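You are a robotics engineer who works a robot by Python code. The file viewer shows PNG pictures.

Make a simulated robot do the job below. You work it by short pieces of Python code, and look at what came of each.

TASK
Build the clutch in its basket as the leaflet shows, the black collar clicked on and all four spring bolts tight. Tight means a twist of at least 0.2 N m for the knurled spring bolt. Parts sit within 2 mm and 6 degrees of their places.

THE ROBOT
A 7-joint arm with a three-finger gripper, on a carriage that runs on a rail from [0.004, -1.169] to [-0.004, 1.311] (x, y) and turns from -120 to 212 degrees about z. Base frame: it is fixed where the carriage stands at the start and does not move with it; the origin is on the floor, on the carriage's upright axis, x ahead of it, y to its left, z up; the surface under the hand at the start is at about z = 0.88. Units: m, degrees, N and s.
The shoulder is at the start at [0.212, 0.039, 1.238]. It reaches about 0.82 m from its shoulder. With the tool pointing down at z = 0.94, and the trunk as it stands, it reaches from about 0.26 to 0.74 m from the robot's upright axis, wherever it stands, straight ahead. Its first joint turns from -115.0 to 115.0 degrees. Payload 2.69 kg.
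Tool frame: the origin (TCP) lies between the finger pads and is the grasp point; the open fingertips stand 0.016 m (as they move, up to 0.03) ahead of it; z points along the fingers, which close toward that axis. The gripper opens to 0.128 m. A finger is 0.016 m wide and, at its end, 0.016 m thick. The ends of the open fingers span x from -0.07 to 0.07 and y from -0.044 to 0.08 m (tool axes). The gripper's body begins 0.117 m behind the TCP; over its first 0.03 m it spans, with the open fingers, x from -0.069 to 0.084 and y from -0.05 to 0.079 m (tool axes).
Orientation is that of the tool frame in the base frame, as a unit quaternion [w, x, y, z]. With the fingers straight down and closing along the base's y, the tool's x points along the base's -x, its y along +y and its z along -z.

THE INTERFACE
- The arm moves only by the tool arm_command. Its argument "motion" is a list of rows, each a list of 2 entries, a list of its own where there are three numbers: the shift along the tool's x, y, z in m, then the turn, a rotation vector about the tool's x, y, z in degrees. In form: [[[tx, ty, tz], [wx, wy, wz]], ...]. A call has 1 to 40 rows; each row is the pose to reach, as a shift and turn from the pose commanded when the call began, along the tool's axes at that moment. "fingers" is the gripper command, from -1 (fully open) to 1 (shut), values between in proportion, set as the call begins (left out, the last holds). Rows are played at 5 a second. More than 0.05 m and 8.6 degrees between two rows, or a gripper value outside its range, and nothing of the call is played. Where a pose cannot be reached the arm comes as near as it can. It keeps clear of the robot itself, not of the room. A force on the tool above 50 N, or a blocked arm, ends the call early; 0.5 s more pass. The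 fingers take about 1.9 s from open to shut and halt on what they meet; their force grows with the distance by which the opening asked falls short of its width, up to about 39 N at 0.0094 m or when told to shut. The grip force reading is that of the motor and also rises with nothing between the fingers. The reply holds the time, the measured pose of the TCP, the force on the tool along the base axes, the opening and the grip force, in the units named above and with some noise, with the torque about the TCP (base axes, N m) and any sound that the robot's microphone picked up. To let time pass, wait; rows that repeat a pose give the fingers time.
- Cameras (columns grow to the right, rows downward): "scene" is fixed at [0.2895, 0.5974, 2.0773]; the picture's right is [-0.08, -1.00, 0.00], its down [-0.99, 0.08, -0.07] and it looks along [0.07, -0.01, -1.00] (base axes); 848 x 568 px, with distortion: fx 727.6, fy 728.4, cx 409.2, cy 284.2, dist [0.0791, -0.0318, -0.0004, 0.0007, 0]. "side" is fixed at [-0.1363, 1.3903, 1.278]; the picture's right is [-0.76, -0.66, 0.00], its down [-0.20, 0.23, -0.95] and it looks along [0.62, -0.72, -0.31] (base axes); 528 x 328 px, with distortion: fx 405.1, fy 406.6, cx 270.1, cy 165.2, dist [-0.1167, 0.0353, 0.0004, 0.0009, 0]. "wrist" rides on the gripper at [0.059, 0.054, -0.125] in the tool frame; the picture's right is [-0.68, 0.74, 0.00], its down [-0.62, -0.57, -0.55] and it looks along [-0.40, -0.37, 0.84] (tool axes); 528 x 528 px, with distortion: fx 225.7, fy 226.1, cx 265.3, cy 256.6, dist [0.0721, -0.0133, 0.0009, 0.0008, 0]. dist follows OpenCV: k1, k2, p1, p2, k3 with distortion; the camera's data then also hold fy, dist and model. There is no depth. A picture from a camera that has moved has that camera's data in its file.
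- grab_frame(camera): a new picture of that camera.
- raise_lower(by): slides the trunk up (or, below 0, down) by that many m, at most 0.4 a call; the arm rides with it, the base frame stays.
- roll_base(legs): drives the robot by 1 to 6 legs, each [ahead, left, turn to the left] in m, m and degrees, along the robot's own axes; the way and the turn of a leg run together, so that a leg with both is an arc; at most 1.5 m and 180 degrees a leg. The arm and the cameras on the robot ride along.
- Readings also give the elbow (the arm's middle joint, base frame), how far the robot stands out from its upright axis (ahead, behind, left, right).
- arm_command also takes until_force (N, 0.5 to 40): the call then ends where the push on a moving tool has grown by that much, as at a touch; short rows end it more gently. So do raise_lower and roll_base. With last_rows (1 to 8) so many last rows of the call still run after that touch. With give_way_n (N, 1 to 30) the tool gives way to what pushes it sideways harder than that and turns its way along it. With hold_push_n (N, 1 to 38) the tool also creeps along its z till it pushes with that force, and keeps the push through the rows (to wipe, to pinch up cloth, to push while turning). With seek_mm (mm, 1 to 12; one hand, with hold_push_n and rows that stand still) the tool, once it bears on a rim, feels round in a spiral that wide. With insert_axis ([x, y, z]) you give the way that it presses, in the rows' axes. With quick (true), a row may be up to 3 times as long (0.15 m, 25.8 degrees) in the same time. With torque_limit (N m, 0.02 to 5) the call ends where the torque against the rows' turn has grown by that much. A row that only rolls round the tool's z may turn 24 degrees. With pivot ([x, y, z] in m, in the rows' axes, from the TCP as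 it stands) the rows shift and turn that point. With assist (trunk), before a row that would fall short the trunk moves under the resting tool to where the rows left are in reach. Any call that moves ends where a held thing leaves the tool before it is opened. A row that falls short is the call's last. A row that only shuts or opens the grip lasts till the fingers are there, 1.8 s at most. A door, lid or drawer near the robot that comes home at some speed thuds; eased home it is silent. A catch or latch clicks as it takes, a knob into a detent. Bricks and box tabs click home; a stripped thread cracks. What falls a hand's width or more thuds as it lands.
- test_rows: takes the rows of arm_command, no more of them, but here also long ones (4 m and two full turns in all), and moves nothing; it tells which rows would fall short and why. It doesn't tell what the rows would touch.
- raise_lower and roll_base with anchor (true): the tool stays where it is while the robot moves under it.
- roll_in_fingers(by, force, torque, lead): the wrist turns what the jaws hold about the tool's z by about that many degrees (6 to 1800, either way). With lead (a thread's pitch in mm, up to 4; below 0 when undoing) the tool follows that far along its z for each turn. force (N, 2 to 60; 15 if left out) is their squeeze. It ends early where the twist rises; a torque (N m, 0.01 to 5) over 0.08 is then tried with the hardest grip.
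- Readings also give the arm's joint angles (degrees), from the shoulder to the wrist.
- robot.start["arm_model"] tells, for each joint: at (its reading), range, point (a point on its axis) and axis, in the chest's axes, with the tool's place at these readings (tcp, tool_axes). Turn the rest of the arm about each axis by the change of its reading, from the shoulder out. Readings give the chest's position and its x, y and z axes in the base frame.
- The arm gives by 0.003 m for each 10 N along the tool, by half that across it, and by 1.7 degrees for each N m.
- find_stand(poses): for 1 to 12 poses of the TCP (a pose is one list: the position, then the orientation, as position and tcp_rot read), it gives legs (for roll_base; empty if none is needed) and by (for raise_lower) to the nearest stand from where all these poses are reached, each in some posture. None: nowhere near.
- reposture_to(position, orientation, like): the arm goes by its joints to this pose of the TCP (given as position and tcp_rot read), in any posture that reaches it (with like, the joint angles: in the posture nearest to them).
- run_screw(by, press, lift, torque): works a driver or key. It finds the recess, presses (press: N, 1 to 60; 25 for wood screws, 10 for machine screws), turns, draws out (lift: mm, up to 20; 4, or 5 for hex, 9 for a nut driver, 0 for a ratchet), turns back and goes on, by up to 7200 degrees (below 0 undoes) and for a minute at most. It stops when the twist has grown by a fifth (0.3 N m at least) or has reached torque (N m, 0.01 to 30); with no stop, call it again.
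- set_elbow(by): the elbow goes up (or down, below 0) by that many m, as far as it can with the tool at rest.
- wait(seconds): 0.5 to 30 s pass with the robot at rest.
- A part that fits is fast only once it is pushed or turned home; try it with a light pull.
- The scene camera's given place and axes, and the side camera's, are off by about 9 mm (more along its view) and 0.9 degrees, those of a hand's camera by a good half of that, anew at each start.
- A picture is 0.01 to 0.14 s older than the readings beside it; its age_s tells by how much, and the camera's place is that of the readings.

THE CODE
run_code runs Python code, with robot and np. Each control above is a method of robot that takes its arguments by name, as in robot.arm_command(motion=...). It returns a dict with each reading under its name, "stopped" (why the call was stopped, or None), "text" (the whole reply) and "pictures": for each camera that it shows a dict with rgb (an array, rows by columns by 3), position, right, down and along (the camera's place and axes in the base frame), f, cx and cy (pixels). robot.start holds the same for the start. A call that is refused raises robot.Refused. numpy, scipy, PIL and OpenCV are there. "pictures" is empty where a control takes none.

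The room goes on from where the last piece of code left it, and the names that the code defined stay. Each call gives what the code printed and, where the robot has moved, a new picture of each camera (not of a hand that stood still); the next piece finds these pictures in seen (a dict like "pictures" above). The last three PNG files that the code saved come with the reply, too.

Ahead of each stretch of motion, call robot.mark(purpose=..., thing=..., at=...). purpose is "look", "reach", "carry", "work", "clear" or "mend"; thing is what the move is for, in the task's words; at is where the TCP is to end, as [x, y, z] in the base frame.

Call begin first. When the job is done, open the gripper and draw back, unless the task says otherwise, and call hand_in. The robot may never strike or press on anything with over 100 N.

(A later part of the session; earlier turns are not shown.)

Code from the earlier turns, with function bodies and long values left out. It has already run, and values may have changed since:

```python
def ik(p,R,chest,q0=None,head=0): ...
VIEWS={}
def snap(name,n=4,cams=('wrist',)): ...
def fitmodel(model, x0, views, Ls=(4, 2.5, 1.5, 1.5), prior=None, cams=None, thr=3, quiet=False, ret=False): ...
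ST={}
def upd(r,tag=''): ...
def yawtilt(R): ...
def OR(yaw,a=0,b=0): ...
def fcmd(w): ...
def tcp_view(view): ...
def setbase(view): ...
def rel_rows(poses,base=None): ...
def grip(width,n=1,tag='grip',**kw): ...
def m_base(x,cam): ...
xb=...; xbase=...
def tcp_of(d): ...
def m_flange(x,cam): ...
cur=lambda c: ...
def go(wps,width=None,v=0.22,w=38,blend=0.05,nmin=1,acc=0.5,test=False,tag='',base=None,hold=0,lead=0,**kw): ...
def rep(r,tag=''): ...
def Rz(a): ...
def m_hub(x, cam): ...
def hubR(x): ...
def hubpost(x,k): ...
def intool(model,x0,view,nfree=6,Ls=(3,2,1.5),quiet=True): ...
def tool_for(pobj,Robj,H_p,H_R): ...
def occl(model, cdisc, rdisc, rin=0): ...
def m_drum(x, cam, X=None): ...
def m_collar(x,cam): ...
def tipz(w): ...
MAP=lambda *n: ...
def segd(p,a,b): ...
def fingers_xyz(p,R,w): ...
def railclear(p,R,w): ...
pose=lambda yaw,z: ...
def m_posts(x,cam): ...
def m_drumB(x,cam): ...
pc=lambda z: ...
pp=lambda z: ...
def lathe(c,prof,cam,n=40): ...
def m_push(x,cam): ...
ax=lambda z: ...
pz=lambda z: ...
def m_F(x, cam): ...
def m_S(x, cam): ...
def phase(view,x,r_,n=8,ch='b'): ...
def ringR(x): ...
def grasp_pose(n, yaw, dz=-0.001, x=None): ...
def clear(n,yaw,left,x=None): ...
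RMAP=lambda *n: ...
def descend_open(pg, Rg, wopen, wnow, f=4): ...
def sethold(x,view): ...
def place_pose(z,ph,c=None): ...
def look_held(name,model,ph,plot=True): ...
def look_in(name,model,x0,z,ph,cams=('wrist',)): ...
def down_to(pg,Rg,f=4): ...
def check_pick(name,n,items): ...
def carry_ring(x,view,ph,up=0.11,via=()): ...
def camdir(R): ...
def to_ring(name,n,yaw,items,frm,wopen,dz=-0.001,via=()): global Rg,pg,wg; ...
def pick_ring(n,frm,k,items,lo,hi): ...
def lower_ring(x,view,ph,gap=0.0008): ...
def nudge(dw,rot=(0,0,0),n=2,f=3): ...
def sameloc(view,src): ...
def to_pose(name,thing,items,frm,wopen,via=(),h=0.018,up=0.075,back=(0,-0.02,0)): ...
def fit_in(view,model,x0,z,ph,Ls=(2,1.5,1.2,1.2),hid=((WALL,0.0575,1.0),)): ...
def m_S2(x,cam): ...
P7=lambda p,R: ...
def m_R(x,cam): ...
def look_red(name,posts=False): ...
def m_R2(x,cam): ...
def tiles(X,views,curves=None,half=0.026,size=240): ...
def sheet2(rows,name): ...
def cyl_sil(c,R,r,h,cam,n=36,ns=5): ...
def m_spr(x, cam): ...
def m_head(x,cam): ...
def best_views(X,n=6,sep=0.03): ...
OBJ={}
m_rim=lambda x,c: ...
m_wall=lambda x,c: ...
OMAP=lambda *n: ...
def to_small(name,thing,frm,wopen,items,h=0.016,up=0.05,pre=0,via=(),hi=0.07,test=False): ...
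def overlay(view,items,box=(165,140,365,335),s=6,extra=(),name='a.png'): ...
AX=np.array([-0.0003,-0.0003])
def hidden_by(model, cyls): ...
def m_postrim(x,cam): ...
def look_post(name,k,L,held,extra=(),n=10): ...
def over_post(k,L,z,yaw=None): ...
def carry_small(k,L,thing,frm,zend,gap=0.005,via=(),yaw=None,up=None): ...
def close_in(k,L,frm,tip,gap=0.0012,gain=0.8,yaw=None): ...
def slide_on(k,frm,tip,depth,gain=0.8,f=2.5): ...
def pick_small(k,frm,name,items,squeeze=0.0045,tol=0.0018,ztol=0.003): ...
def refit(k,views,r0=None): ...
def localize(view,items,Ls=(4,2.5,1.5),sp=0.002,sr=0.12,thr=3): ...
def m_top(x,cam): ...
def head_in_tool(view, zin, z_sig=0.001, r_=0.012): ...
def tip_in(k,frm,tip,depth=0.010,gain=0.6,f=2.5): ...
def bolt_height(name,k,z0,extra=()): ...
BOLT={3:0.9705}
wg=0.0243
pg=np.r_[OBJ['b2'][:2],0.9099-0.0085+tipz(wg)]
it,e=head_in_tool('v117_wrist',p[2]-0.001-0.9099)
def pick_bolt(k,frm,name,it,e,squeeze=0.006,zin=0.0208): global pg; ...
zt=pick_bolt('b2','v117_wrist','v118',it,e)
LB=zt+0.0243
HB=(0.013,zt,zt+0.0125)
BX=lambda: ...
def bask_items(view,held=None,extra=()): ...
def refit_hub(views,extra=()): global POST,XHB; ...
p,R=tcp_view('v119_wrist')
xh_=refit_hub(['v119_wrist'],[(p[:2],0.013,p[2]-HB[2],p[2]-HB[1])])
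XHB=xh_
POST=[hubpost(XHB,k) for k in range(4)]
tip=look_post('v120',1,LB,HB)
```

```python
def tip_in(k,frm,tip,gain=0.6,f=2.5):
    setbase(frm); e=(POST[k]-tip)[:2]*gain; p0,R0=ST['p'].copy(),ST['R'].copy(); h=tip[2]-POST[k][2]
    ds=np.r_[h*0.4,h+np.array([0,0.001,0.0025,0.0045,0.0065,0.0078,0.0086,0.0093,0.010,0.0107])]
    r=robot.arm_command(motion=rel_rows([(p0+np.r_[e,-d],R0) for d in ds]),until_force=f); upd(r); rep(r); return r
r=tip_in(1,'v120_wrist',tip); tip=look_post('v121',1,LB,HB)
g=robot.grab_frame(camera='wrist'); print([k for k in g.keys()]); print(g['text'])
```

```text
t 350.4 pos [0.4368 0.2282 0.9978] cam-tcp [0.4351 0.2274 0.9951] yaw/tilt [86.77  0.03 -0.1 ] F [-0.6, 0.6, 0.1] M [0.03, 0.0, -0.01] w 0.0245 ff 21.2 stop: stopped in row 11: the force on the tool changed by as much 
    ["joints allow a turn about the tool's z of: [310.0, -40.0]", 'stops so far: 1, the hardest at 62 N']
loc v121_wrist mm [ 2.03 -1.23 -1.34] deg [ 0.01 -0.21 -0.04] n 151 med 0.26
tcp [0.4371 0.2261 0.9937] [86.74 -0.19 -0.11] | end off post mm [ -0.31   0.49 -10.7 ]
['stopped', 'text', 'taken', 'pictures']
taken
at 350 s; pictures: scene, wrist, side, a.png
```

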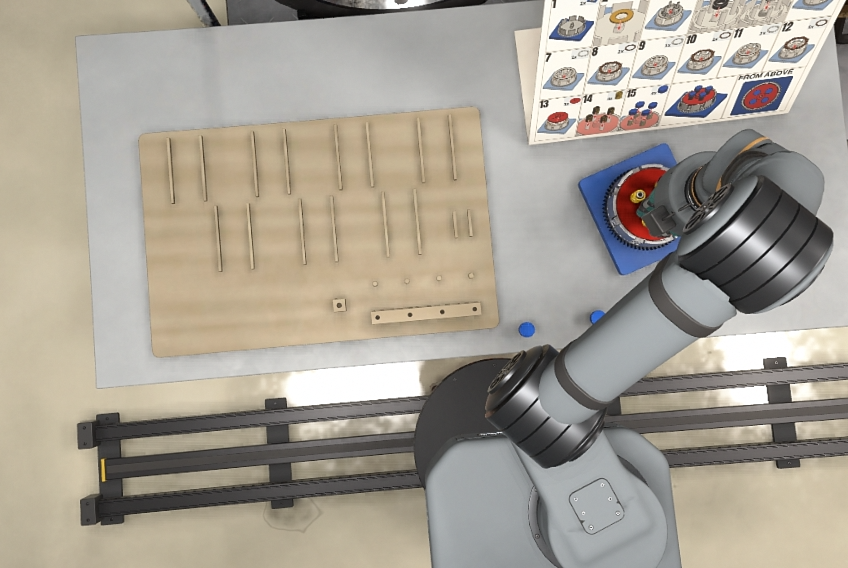

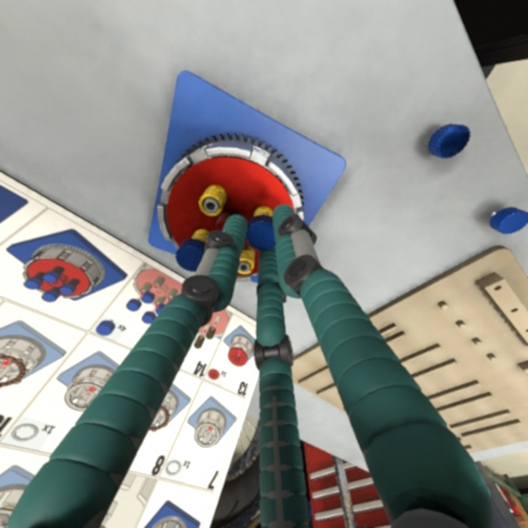

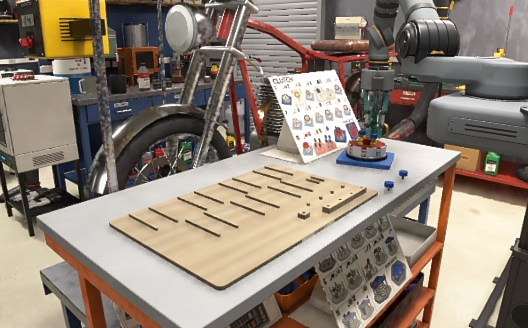

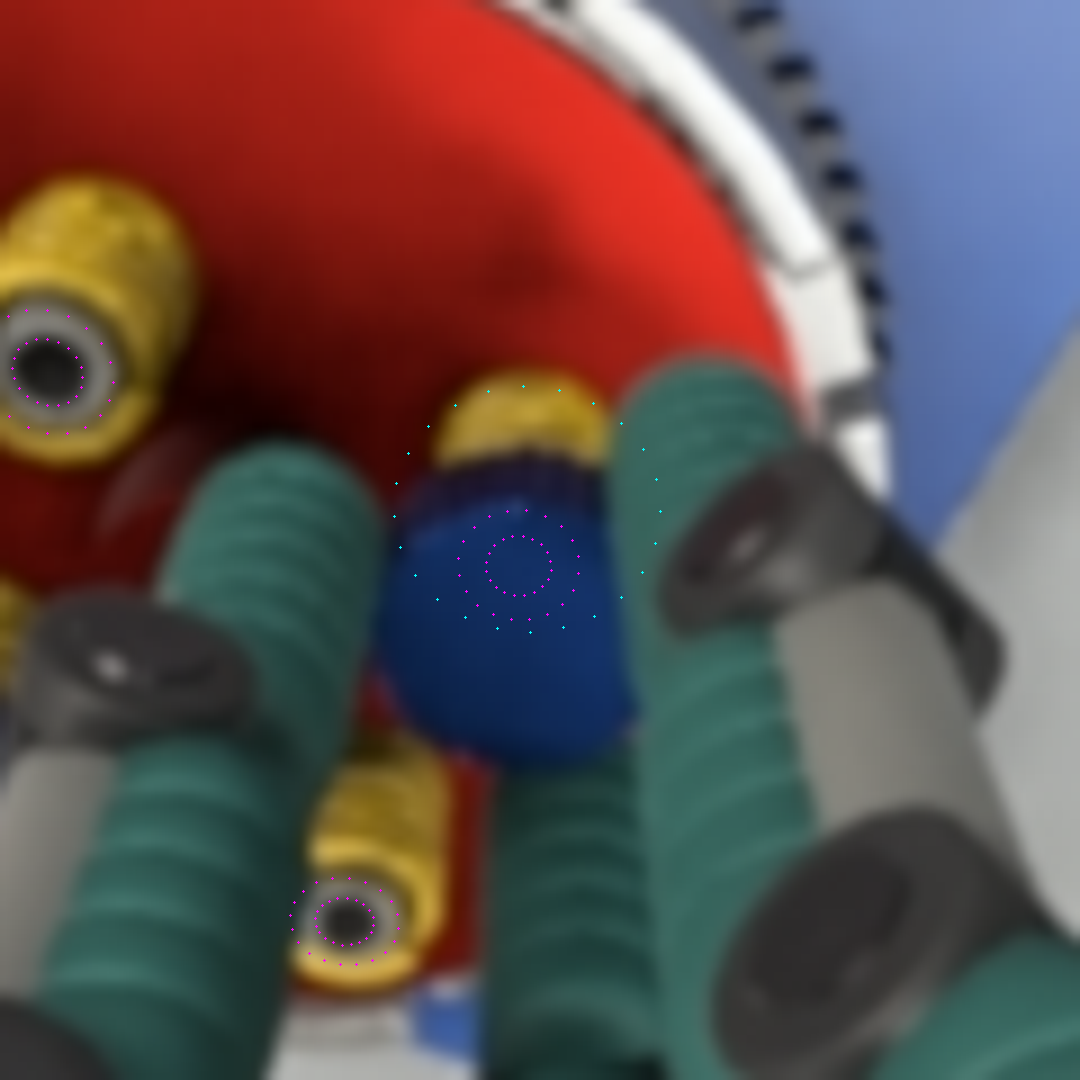

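```python
def spin_rows(ang,dz=0.0,step=23.5,ramp=True,z0=0.0):
    n=int(np.ceil(abs(ang)/step+(1 if ramp else 0))); w=np.ones(n)
    if ramp and n>2: w[0]=w[-1]=0.5
    s=np.cumsum(w)/w.sum()
    return [[[0,0,z0+dz*a],[0,0,ang*a]] for a in s]
def srep(r,tag=''):
    upd(r,tag); print(tag,'t',r['time'],'yaw %.1f'%yawtilt(ST['R'])[0],'tilt',np.round(yawtilt(ST['R'])[1:],2),'p',ST['p'],'F',r['contact_force'],'M',r['moment'],'w',r['width'],'ff',r['finger_force'],'q',r['joint angles'],'stop:',r['stopped'],[l for l in r['text'].split('\n') if 'sound' in l or 'heard' in l or 'micro' in l])
robot.mark(purpose='work',thing='knurled spring bolt',at=(ST['p']-[0,0,0.003]).tolist())
rows=spin_rows(285,0.0009); print(robot.test_rows(motion=rows)['text'])
r=robot.arm_command(motion=rows,torque_limit=0.12); srep(r,'stroke1')
```

```text
every row is in reach
stroke1 t 353.5 yaw 162.2 tilt [0.28 0.1 ] p [0.4372 0.2289 0.9944] F [-0.5, 1.7, 1.5] M [0.08, 0.01, 0.03] w 0.0245 ff 20.5 q [-41.0, 88.5, 42.7, 102.1, -10.9, 40.8, 140.3] stop: None []
at 353 s; pictures: scene, wrist, side
```

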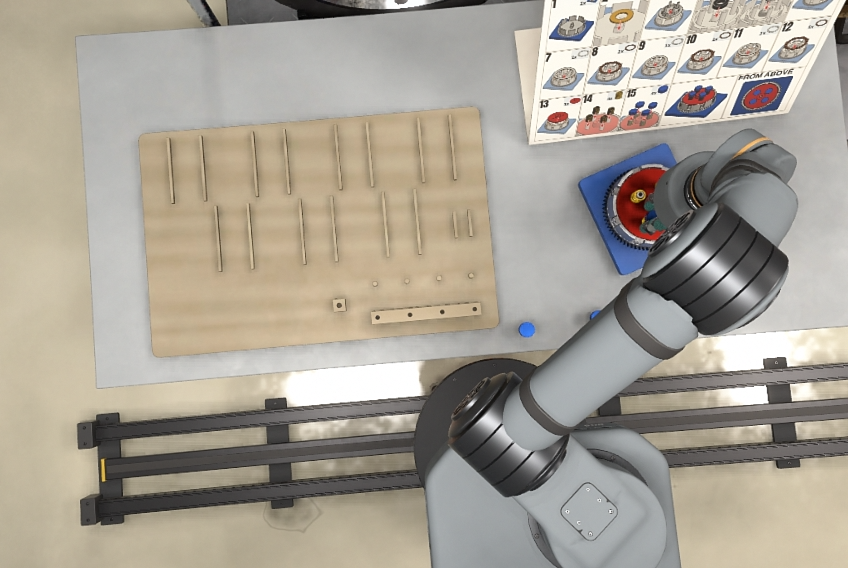

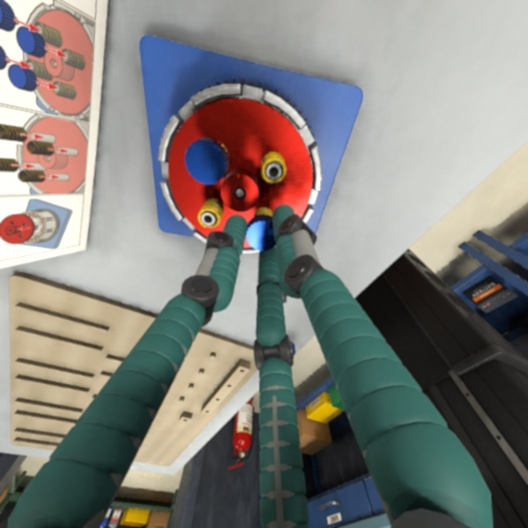

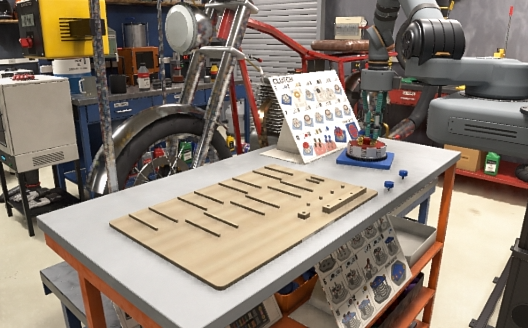

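```python
Z0=[[[0,0,0],[0,0,0]]]
def wind_back(ang,w=0.031,tag='back'):
    r=robot.arm_command(motion=Z0+spin_rows(-ang),fingers=fcmd(w)); srep(r,tag); return r
def stroke(ang,sq=0.0033,tl=0.1,step=23.5,tag='stroke',lead=0.001):
    r=robot.arm_command(motion=Z0+spin_rows(ang,lead*ang/360,step),fingers=fcmd(0.0244-sq),torque_limit=tl); srep(r,tag); return r
r=wind_back(285); xh=bolt_height('v122',1,0.972)
r=stroke(285,tag='stroke2')
```

```text
back t 357.3 yaw 86.9 tilt [0.18 0.  ] p [0.4371 0.2275 0.9936] F [0.3, -0.6, -0.2] M [-0.01, -0.03, 0.01] w 0.0307 ff 0.0 q [-21.9, 67.4, 36.2, 117.6, -8.2, 30.3, -139.5] stop: None []
loc v122_wrist mm [ 0.53 -1.38 -0.64] deg [ 0.1 -0.2 -0. ] n 151 med 0.27
tcp [0.4376 0.2261 0.993 ] [86.93 -0.02 -0.1 ] axis off post mm [0.07 0.45] | head top z 0.9710 off [-0.02  0.01] in tool z 0.0220
stroke2 t 361.0 yaw 162.1 tilt [0.52 0.04] p [0.4367 0.2277 0.9937] F [-0.7, 0.1, 0.1] M [-0.04, 0.04, 0.03] w 0.0251 ff 12.2 q [-41.8, 89.0, 43.1, 101.1, -11.3, 41.9, 140.5] stop: None []
at 361 s; pictures: scene, wrist, side, a.png
```

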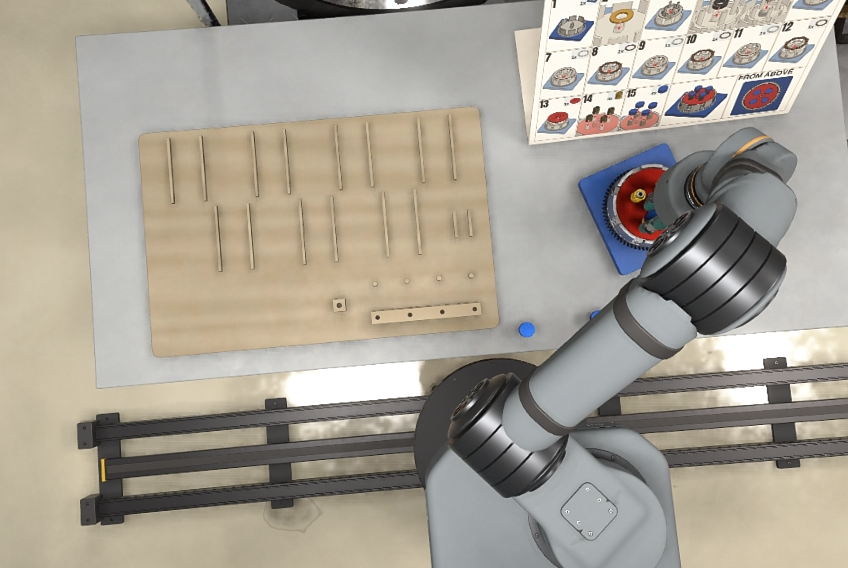

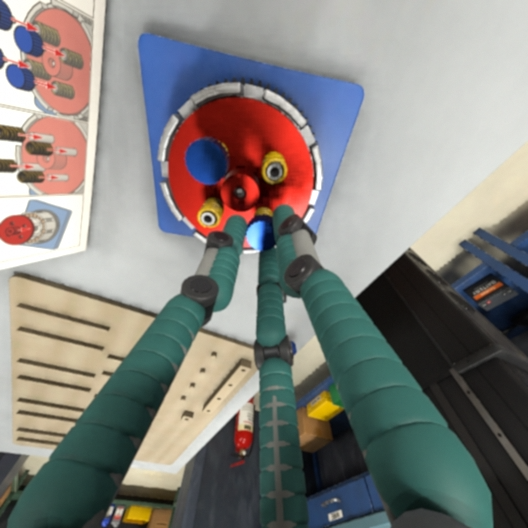

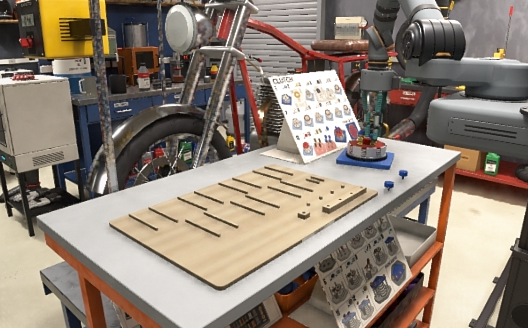

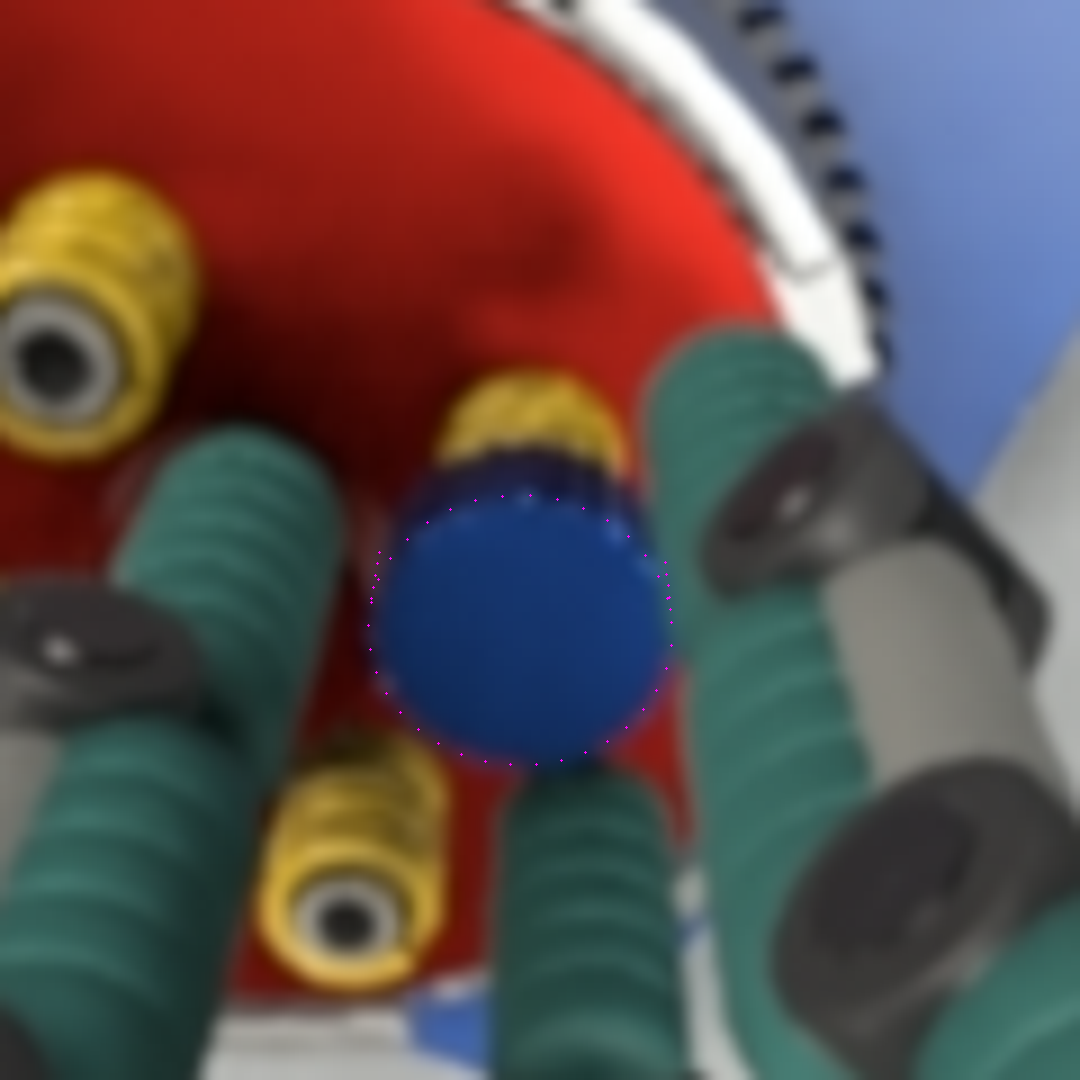

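```python
r=wind_back(285); xh=bolt_height('v123',1,0.971)
r=stroke(285,step=15,tag='stroke3')
```

```text
back t 364.7 yaw 87.2 tilt [-0.04  0.05] p [0.4369 0.2286 0.9953] F [-0.7, -0.1, 0.3] M [-0.03, 0.02, 0.01] w 0.0314 ff 0.1 q [-21.4, 66.8, 35.9, 118.3, -7.9, 29.7, -139.7] stop: None []
loc v123_wrist mm [ 0.23 -1.71 -3.19] deg [ 0.04 -0.31  0.03] n 152 med 0.3
tcp [0.4371 0.2269 0.9921] [87.25 -0.35  0.01] axis off post mm [-0.28  1.14] | head top z 0.9714 off [-0.53  0.05] in tool z 0.0207
stroke3 t 369.7 yaw 161.6 tilt [0.48 0.05] p [0.4374 0.2279 0.9932] F [-0.5, 0.2, 0.7] M [-0.03, 0.0, 0.0] w 0.0247 ff 11.5 q [-42.1, 89.3, 43.7, 101.0, -11.2, 41.3, 141.1] stop: None []
at 370 s; pictures: scene, wrist, side, a.png
```

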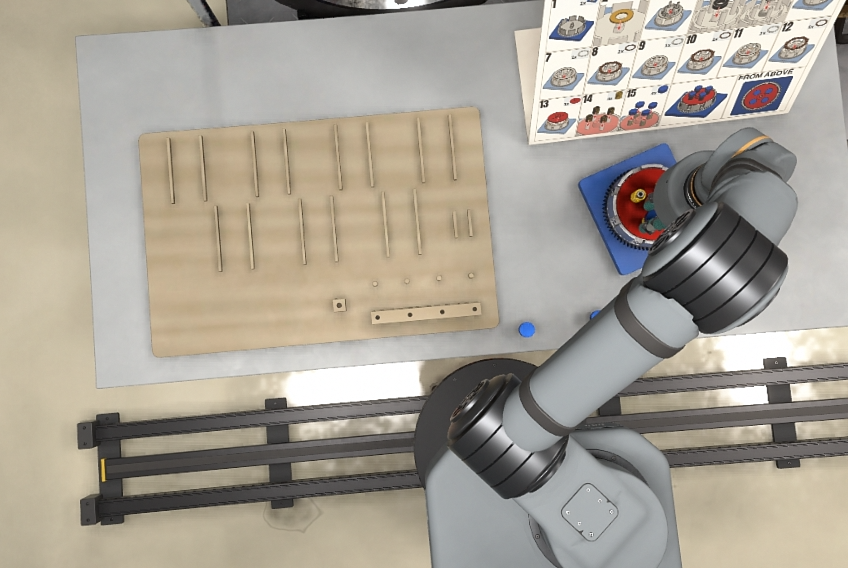

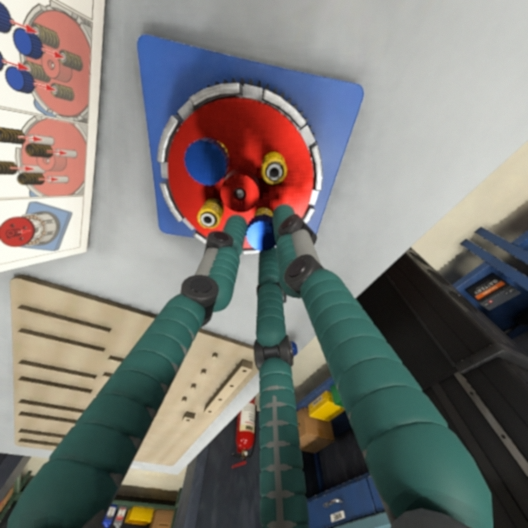

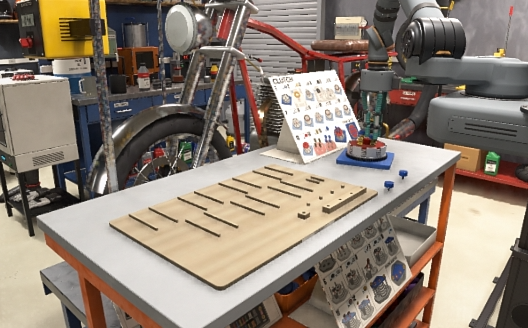

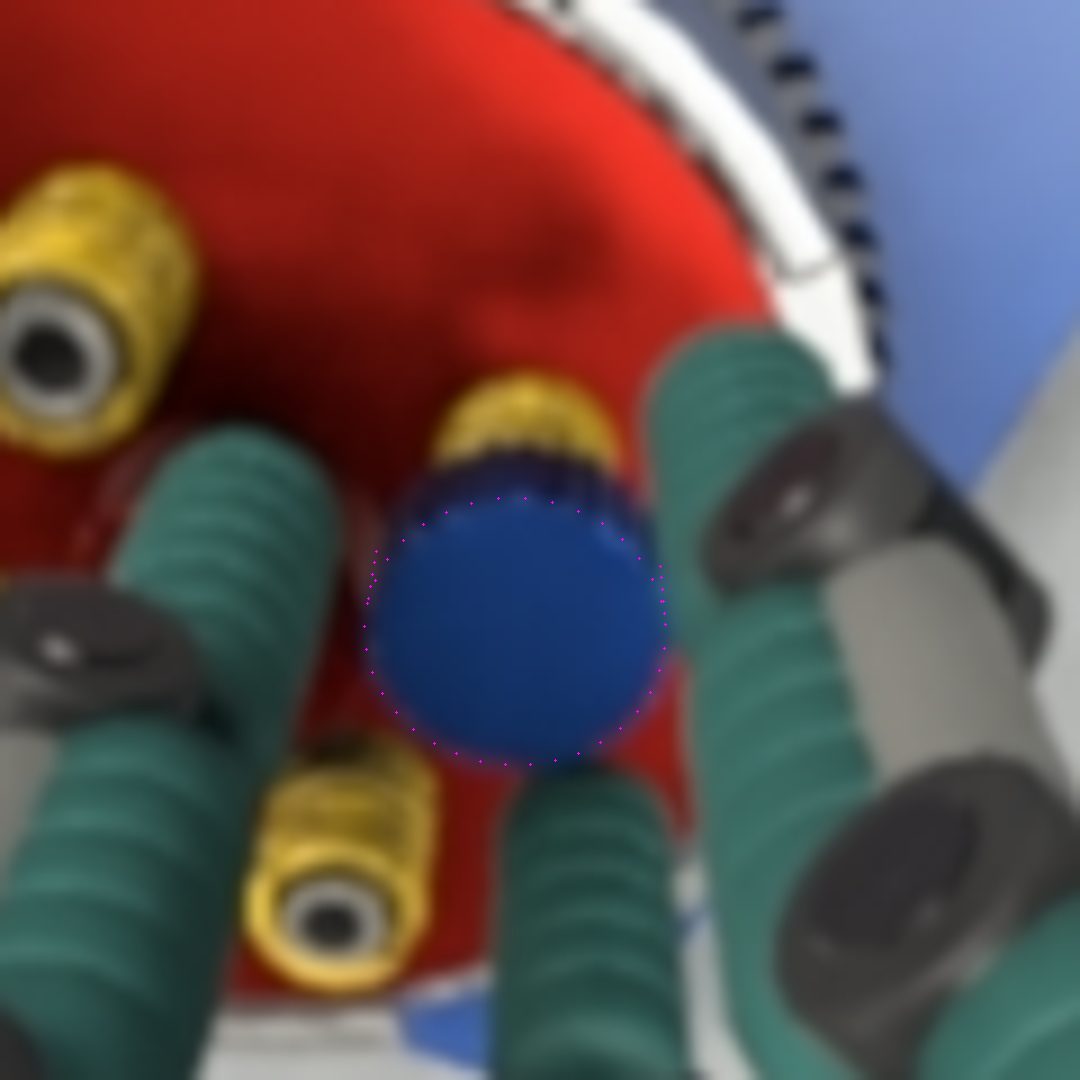

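```python
r=wind_back(285); xh=bolt_height('v124',1,0.971)
r=stroke(285,step=10,tag='stroke4'); print(r['text'])
```

```text
back t 373.4 yaw 87.2 tilt [0.22 0.41] p [0.4366 0.2278 0.9929] F [0.3, 0.5, -0.2] M [-0.04, -0.02, -0.02] w 0.0312 ff 0.2 q [-22.0, 67.2, 36.1, 117.8, -8.6, 30.0, -139.1] stop: None []
loc v124_wrist mm [ 1.25 -1.09 -1.48] deg [ 0.28 -0.45  0.06] n 149 med 0.3
tcp [0.4379 0.2267 0.9914] [87.24 -0.23  0.12] axis off post mm [0.42 0.89] | head top z 0.9701 off [-0.05  0.05] in tool z 0.0213
stroke4 t 378.0 yaw -14.6 tilt [0.18 0.09] p [0.4375 0.2271 0.9921] F [-0.7, 1.0, -0.4] M [0.0, 0.01, -0.11] w 0.0248 ff 11.6 q [-28.5, 74.9, 38.4, 112.3, -9.5, 34.2, -39.8] stop: stopped in row 13: the torque grew by the amount asked; the commanded pose is now the measured one []
time: 378.0
position: [0.4372, 0.2275, 0.9944]
tcp_rot: [-0.003, 0.125, 0.992, -0.001]
contact_force: [-0.7, 1.0, -0.4]
moment: [0.0, 0.01, -0.11]
width: 0.0248
finger_force: 11.6
joint angles: [-28.5, 74.9, 38.4, 112.3, -9.5, 34.2, -39.8]
elbow: [0.338, 0.3327, 1.462]
joints allow a turn about the tool's z of: [210.0, -140.0]
trunk travel left (down, up): [-0.874, 0.116]
robot x, y, heading: [-0.0007, 0.4078, 0.3]
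stands out: [0.511, 0.219, 1.117, 1.783]
chest position: [-0.0021, 0.4047, 1.2559]
chest axes: [[1.0, 0.0063, 0.0001], [-0.0063, 1.0, 0.0001], [-0.0001, -0.0001, 1.0]]
stops so far: 1, the hardest at 62 N
stopped in row 13: the torque grew by the amount asked; the commanded pose is now the measured one
at 378 s; pictures: scene, wrist, side, a.png
```

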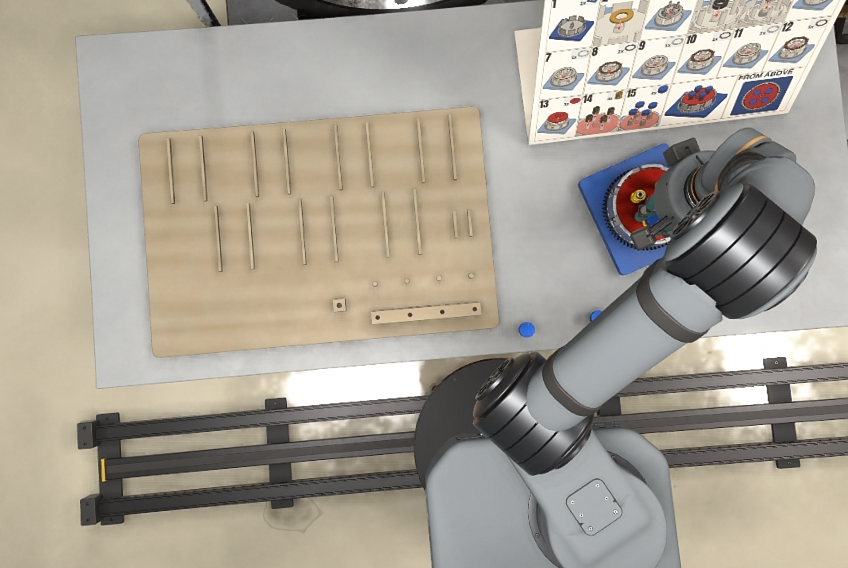

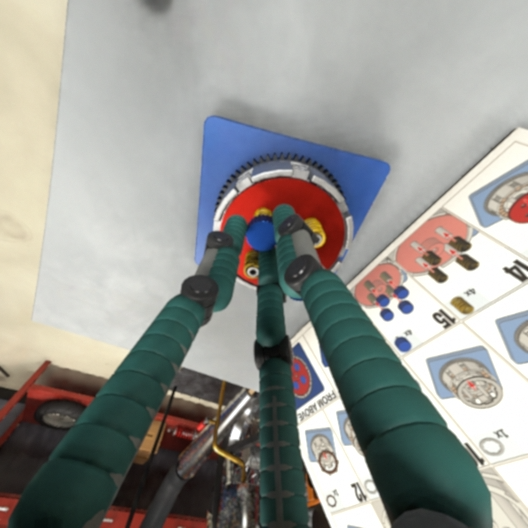

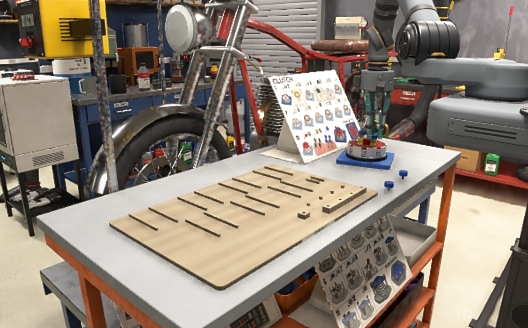

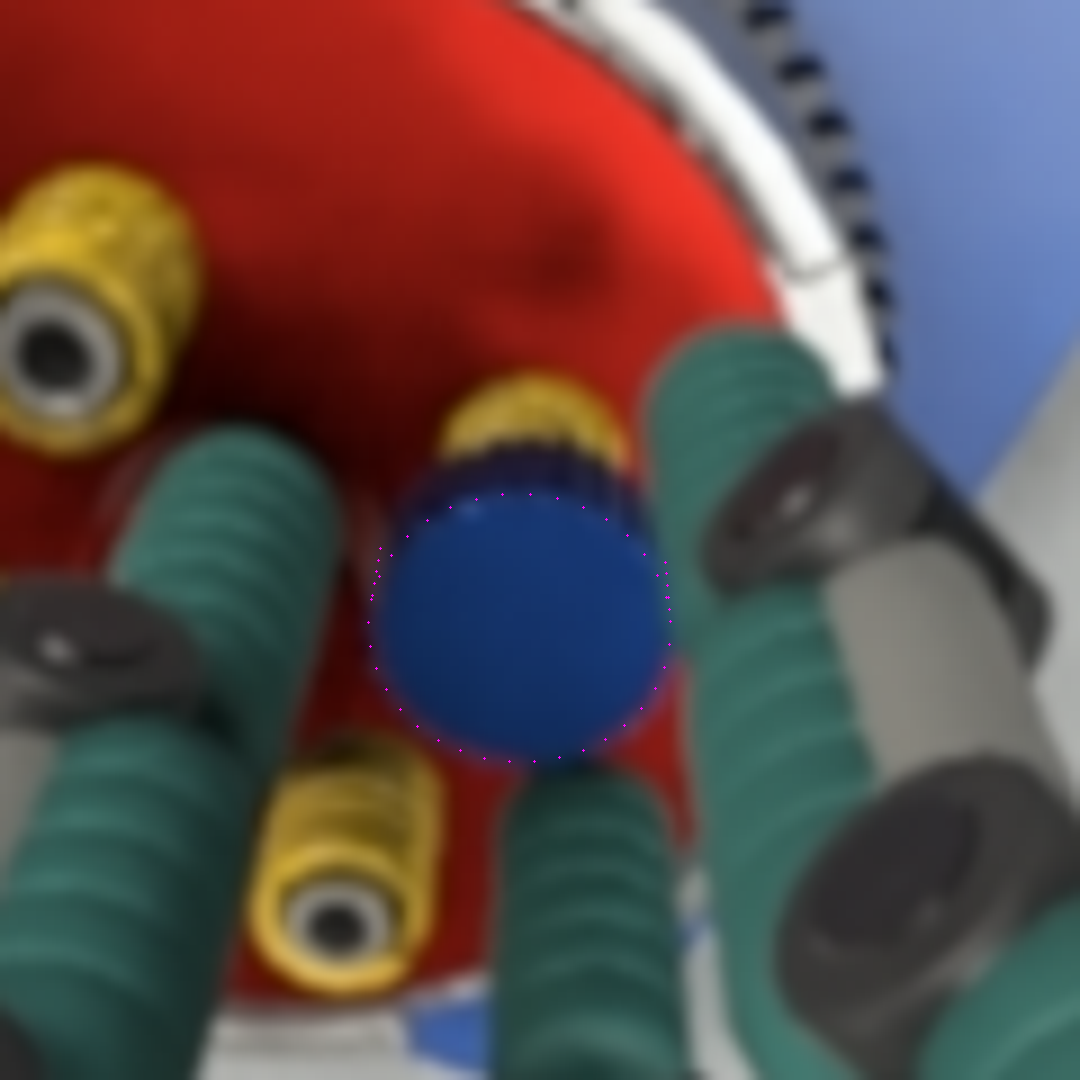

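```python
def snug(ang,step=2.5,tl=0.42,first=False,tag='snug'):
    n=max(int(round(ang/step)),1); rows=(Z0 if first else [])+[[[0,0,0.001*ang*(i+1)/n/360],[0,0,ang*(i+1)/n]] for i in range(n)]
    r=robot.arm_command(motion=rows,torque_limit=tl,**({'fingers':fcmd(0.0244-0.0095)} if first else {})); srep(r,tag); return r
r=snug(10,first=True)
```

```text
snug t 379.8 yaw -24.4 tilt [0.2  0.03] p [0.4379 0.2273 0.9919] F [0.3, 0.1, 0.4] M [0.0, -0.03, 0.06] w 0.0248 ff 35.8 q [-29.1, 75.6, 38.6, 111.9, -9.4, 34.5, -30.1] stop: None []
at 380 s; pictures: scene, wrist, side
```

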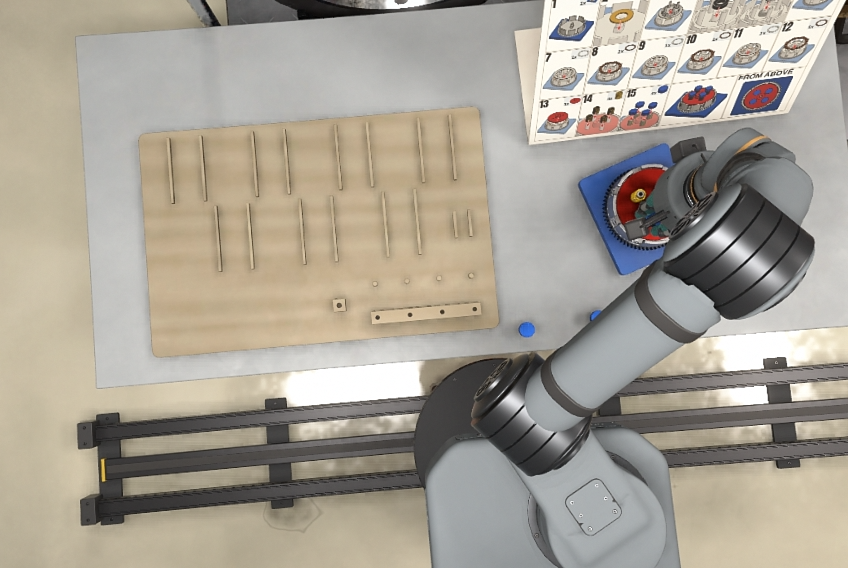

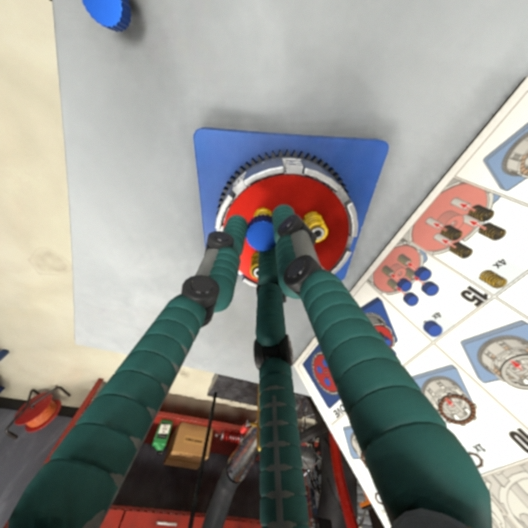

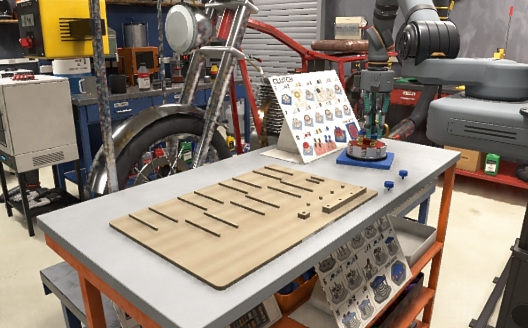

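```python
r=snug(120,step=3,tl=0.25); print(r['text'])
```

```text
snug t 388.1 yaw -144.0 tilt [0.32 0.1 ] p [0.4374 0.2275 0.9922] F [0.4, 1.6, 0.6] M [0.03, -0.01, 0.2] w 0.0246 ff 36.6 q [-38.7, 85.9, 42.5, 103.7, -10.5, 39.6, 87.0] stop: None []
time: 388.1
position: [0.4392, 0.2288, 0.9935]
tcp_rot: [-0.001, 0.951, 0.31, -0.002]
contact_force: [0.4, 1.6, 0.6]
moment: [0.03, -0.01, 0.2]
width: 0.0246
finger_force: 36.6
joint angles: [-38.7, 85.9, 42.5, 103.7, -10.5, 39.6, 87.0]
elbow: [0.3305, 0.3417, 1.4496]
joints allow a turn about the tool's z of: [80.0, -270.0]
trunk travel left (down, up): [-0.874, 0.116]
robot x, y, heading: [-0.0007, 0.4079, 0.3]
stands out: [0.544, 0.219, 1.117, 1.783]
chest position: [-0.0016, 0.4048, 1.2593]
chest axes: [[1.0, 0.0064, 0.0002], [-0.0064, 1.0, -0.0004], [-0.0002, 0.0004, 1.0]]
stops so far: 1, the hardest at 62 N
at 388 s; pictures: scene, wrist, side
```

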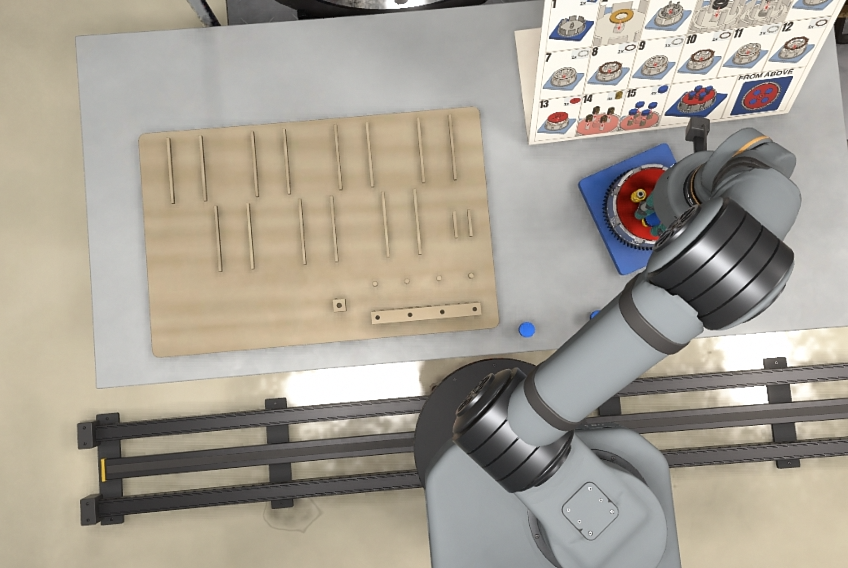

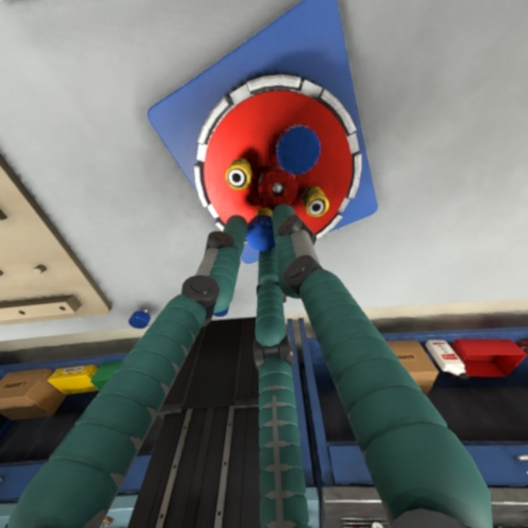

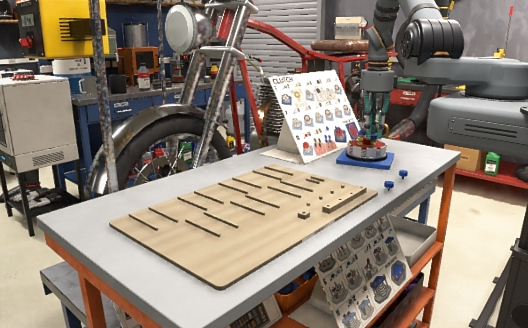

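```python
r=snug(36,step=3,tl=0.16)
```

```text
snug t 390.2 yaw -164.6 tilt [ 0.41 -0.13] p [0.4374 0.2287 0.9933] F [-0.7, 0.4, -0.1] M [0.0, 0.03, -0.03] w 0.0249 ff 36.2 q [-39.5, 86.9, 42.7, 103.1, -10.5, 40.0, 107.3] stop: stopped in row 8: the torque grew by the amount asked; the commanded pose is now the measured one []
at 390 s; pictures: scene, wrist, side
```

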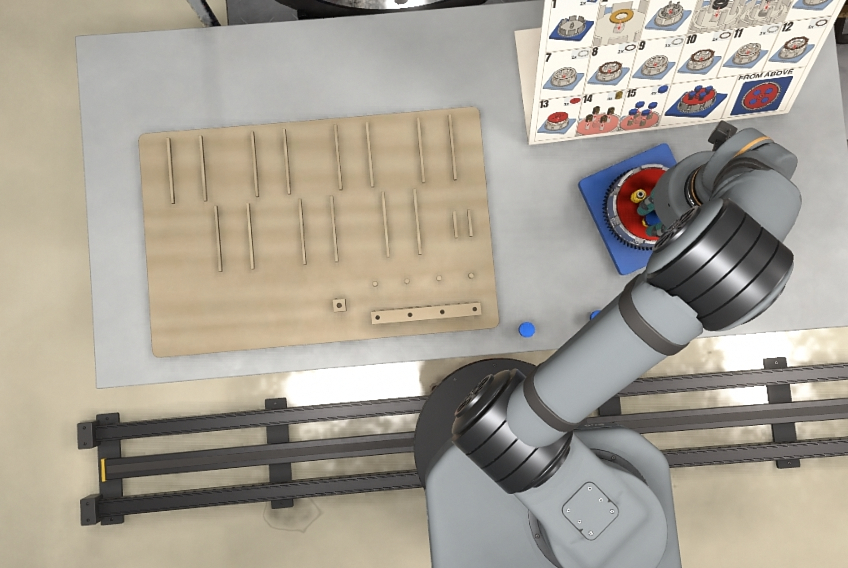

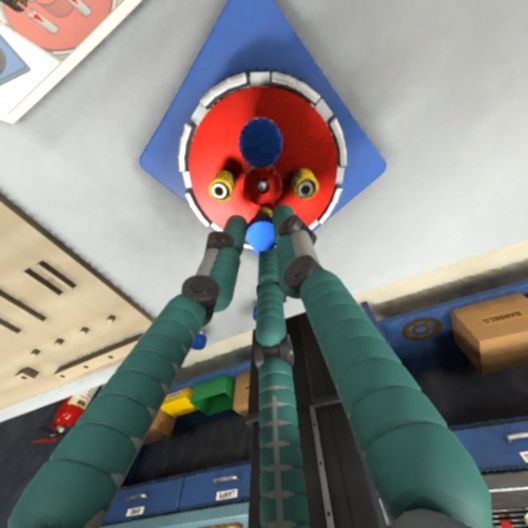

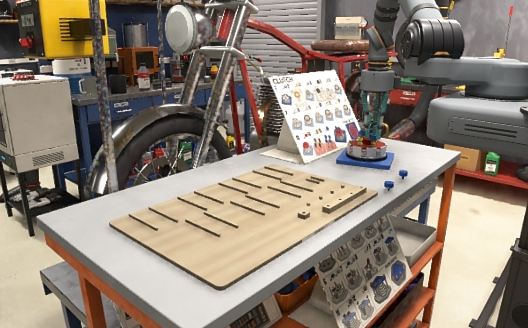

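```python
r=robot.arm_command(motion=[[[0,0,0],[0,0,1.5]],[[0,0,0],[0,0,3]]],torque_limit=0.55); srep(r,'check')
```

```text
check t 390.9 yaw -166.7 tilt [ 0.38 -0.14] p [0.4377 0.2274 0.9915] F [-0.3, 2.5, -0.3] M [0.06, -0.02, 0.36] w 0.0249 ff 36.9 q [-39.6, 86.9, 42.7, 103.1, -10.4, 40.0, 109.3] stop: None []
at 391 s; pictures: scene, wrist, side
```

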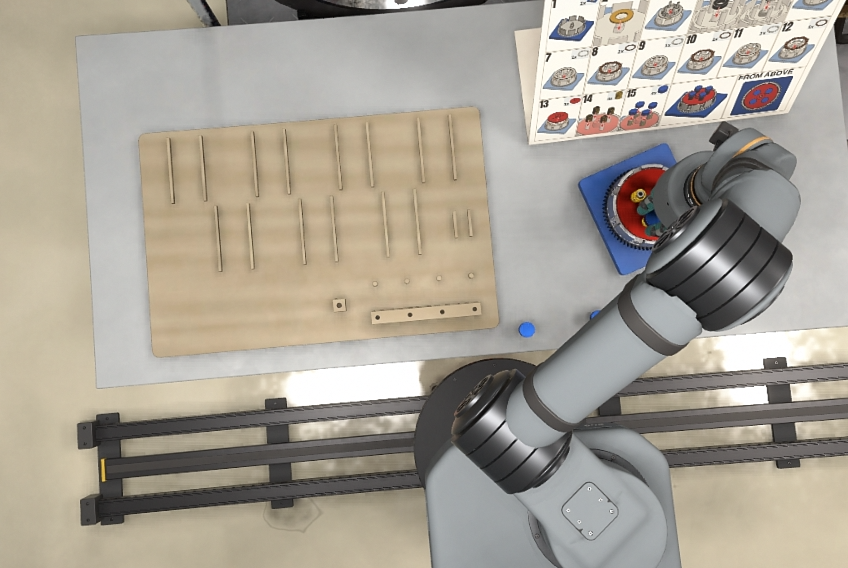

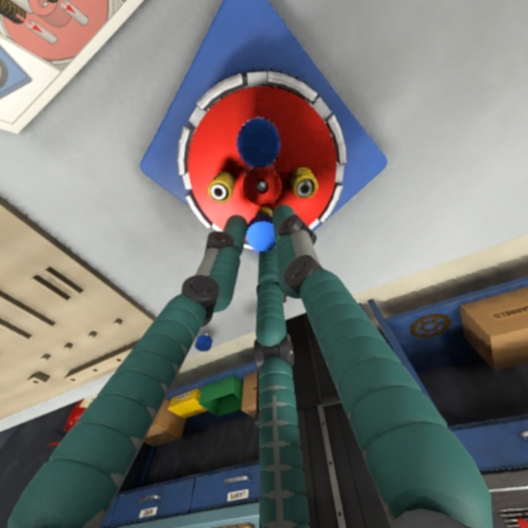

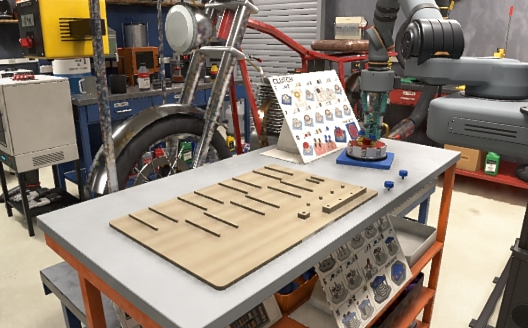

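```python
BOLT[1]=0.9702
Pq=[P7(np.r_[OBJ[k][:2],z],OR(0)) for k in('b3','b4') for z in(0.921,1.03)]+[P7(np.r_[POST[k][:2],z],OR(0)) for k in(0,2) for z in(0.99,1.04)]
print(robot.find_stand(poses=Pq)['text'])
for y in(0.15,0.08,0.02):
    print(y)
    for nm,p in [('b3',np.r_[OBJ['b3'][:2],0.921]),('b4',np.r_[OBJ['b4'][:2],0.921]),('p0',np.r_[POST[0][:2],0.993]),('p2',np.r_[POST[2][:2],0.993])]:
        az=np.degrees(np.arctan2(p[1]-y,p[0]-0.06)); q,e_=ik(p,OR(0),np.array([-0.002,y,1.257]),q0=[max(-az-65,-105),80,45,105,-10,35,0]); print('  ',nm,np.round(q),round(e_,1),'dist',round(np.hypot(p[1]-y,p[0]-0.06),3))
refit('b3',['v95_wrist','v96a_wrist','v100_wrist','v101a_wrist','v119_wrist','v81_scene','v81_side']); refit('b4',['v95_wrist','v96a_wrist','v109_wrist','v119_wrist','v108_wrist','v81_scene','v81_side'])
```

```text
legs: [[-0.0001, -0.15, 0.0]]
by: -0.2
0.15
   b3 [-112.   88.   48.  122.   -3.   12.   21.] 0.0 dist 0.353
   b4 [-110.  108.   46.  128.   -2.    7.   -0.] 0.0 dist 0.283
   p0 [-72.  81.  42. 105. -10.  39. -19.] 0.0 dist 0.427
   p2 [-68.  86.  39. 112.  -9.  34. -27.] 0.0 dist 0.394
0.08
   b3 [-112.   78.   50.  112.   -5.   20.   29.] 0.0 dist 0.41
   b4 [-112.   97.   47.  123.   -3.   11.   12.] 0.0 dist 0.326
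   p0 [-79.  78.  43. 101. -11.  42. -10.] 0.0 dist 0.447
   p2 [-77.  84.  40. 109.  -9.  36. -17.] 0.0 dist 0.406
0.02
   b3 [-112.   70.   54.  101.   -7.   29.   34.] 0.0 dist 0.461
   b4 [-112.   87.   49.  118.   -4.   16.   21.] 0.0 dist 0.37
   p0 [-83.  74.  46.  95. -12.  45.  -3.] 0.0 dist 0.471
   p2 [-83.  82.  42. 105. -10.  39.  -8.] 0.0 dist 0.426
b3 [0.2865 0.4211 0.9016 0.0402 0.0034 0.0119 0.0112] [-0.1 -0.1 -0. ]
b4 [0.2956 0.3058 0.899  0.0111 0.0044 0.0118 0.0113] [-0.2  0.1 -0.5]
at 391 s; pictures: scene, wrist, side
```

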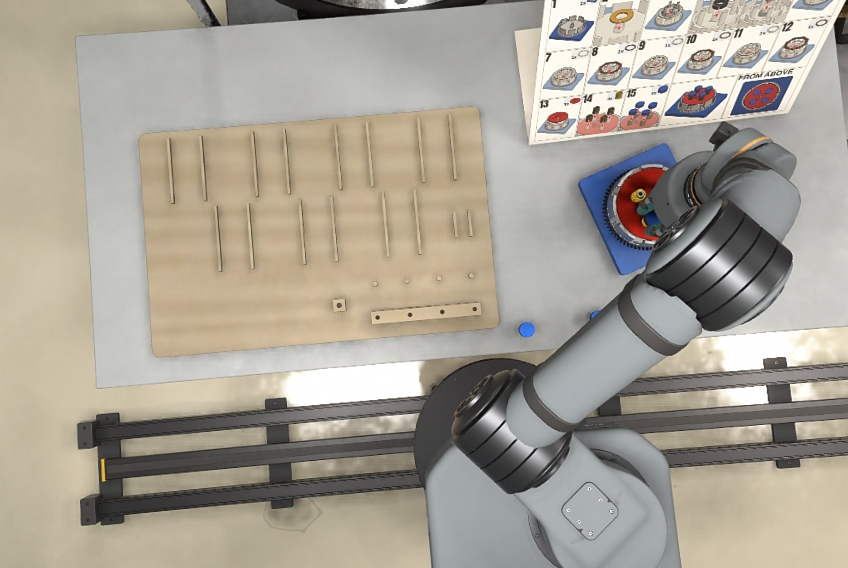

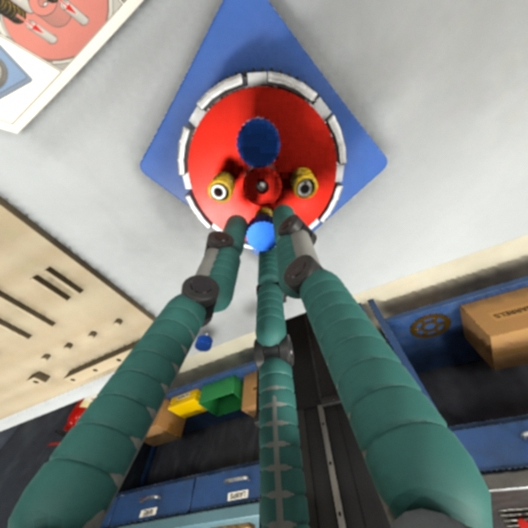

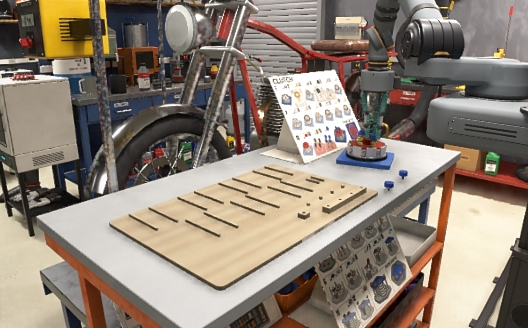

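```python
robot.mark(purpose='clear',thing='knurled spring bolt',at=(ST['p']+[0,0,0.03]).tolist())
r=robot.arm_command(motion=Z0+[[[0,0,-0.008],[0,0,-4]],[[0,0,-0.022],[0,0,-12]],[[0,0,-0.032],[0,0,-20]],[[0,0,-0.035],[0,0,-26]]],fingers=fcmd(0.034)); srep(r,'off')
wg=0.0245; Rg=OR(-20); pg=np.r_[OBJ['b3'][:2],0.9014-0.0085+tipz(wg)]
robot.mark(purpose='reach',thing='knurled spring bolt',at=pg.tolist())
r=robot.roll_base(legs=[[0,-0.38,0]],anchor=True); srep(r,'roll'); print(r['text'])
```

```text
off t 392.6 yaw -141.6 tilt [0.42 0.04] p [0.4383 0.2273 1.0262] F [-1.4, 0.0, 0.8] M [-0.02, 0.02, -0.01] w 0.0334 ff 0.0 q [-36.6, 83.8, 36.7, 104.6, -11.9, 45.3, 82.8] stop: None []
roll t 400.6 yaw -141.7 tilt [ 0.36 -0.01] p [0.4377 0.2312 1.0277] F [-0.1, 0.8, 0.3] M [0.0, -0.01, -0.01] w 0.0334 ff 0.0 q [-77.7, 70.0, 33.7, 111.8, -10.1, 40.3, 139.0] stop: None []
time: 400.6
position: [0.4376, 0.2309, 1.0284]
tcp_rot: [-0.003, 0.944, 0.331, -0.002]
contact_force: [-0.1, 0.8, 0.3]
moment: [0.0, -0.01, -0.01]
width: 0.0334
finger_force: 0.0
joint angles: [-77.7, 70.0, 33.7, 111.8, -10.1, 40.3, 139.0]
elbow: [0.277, 0.2081, 1.481]
trunk travel left (down, up): [-0.879, 0.111]
robot x, y, heading: [0.0019, 0.0286, 0.4]
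stands out: [0.545, 0.219, 1.495, 1.407]
chest position: [0.0005, 0.0271, 1.2618]
chest axes: [[1.0, 0.0089, 0.0], [-0.0089, 1.0, 0.0001], [0.0, -0.0001, 1.0]]
stops so far: 1, the hardest at 62 N
at 401 s; pictures: scene, wrist, side
```

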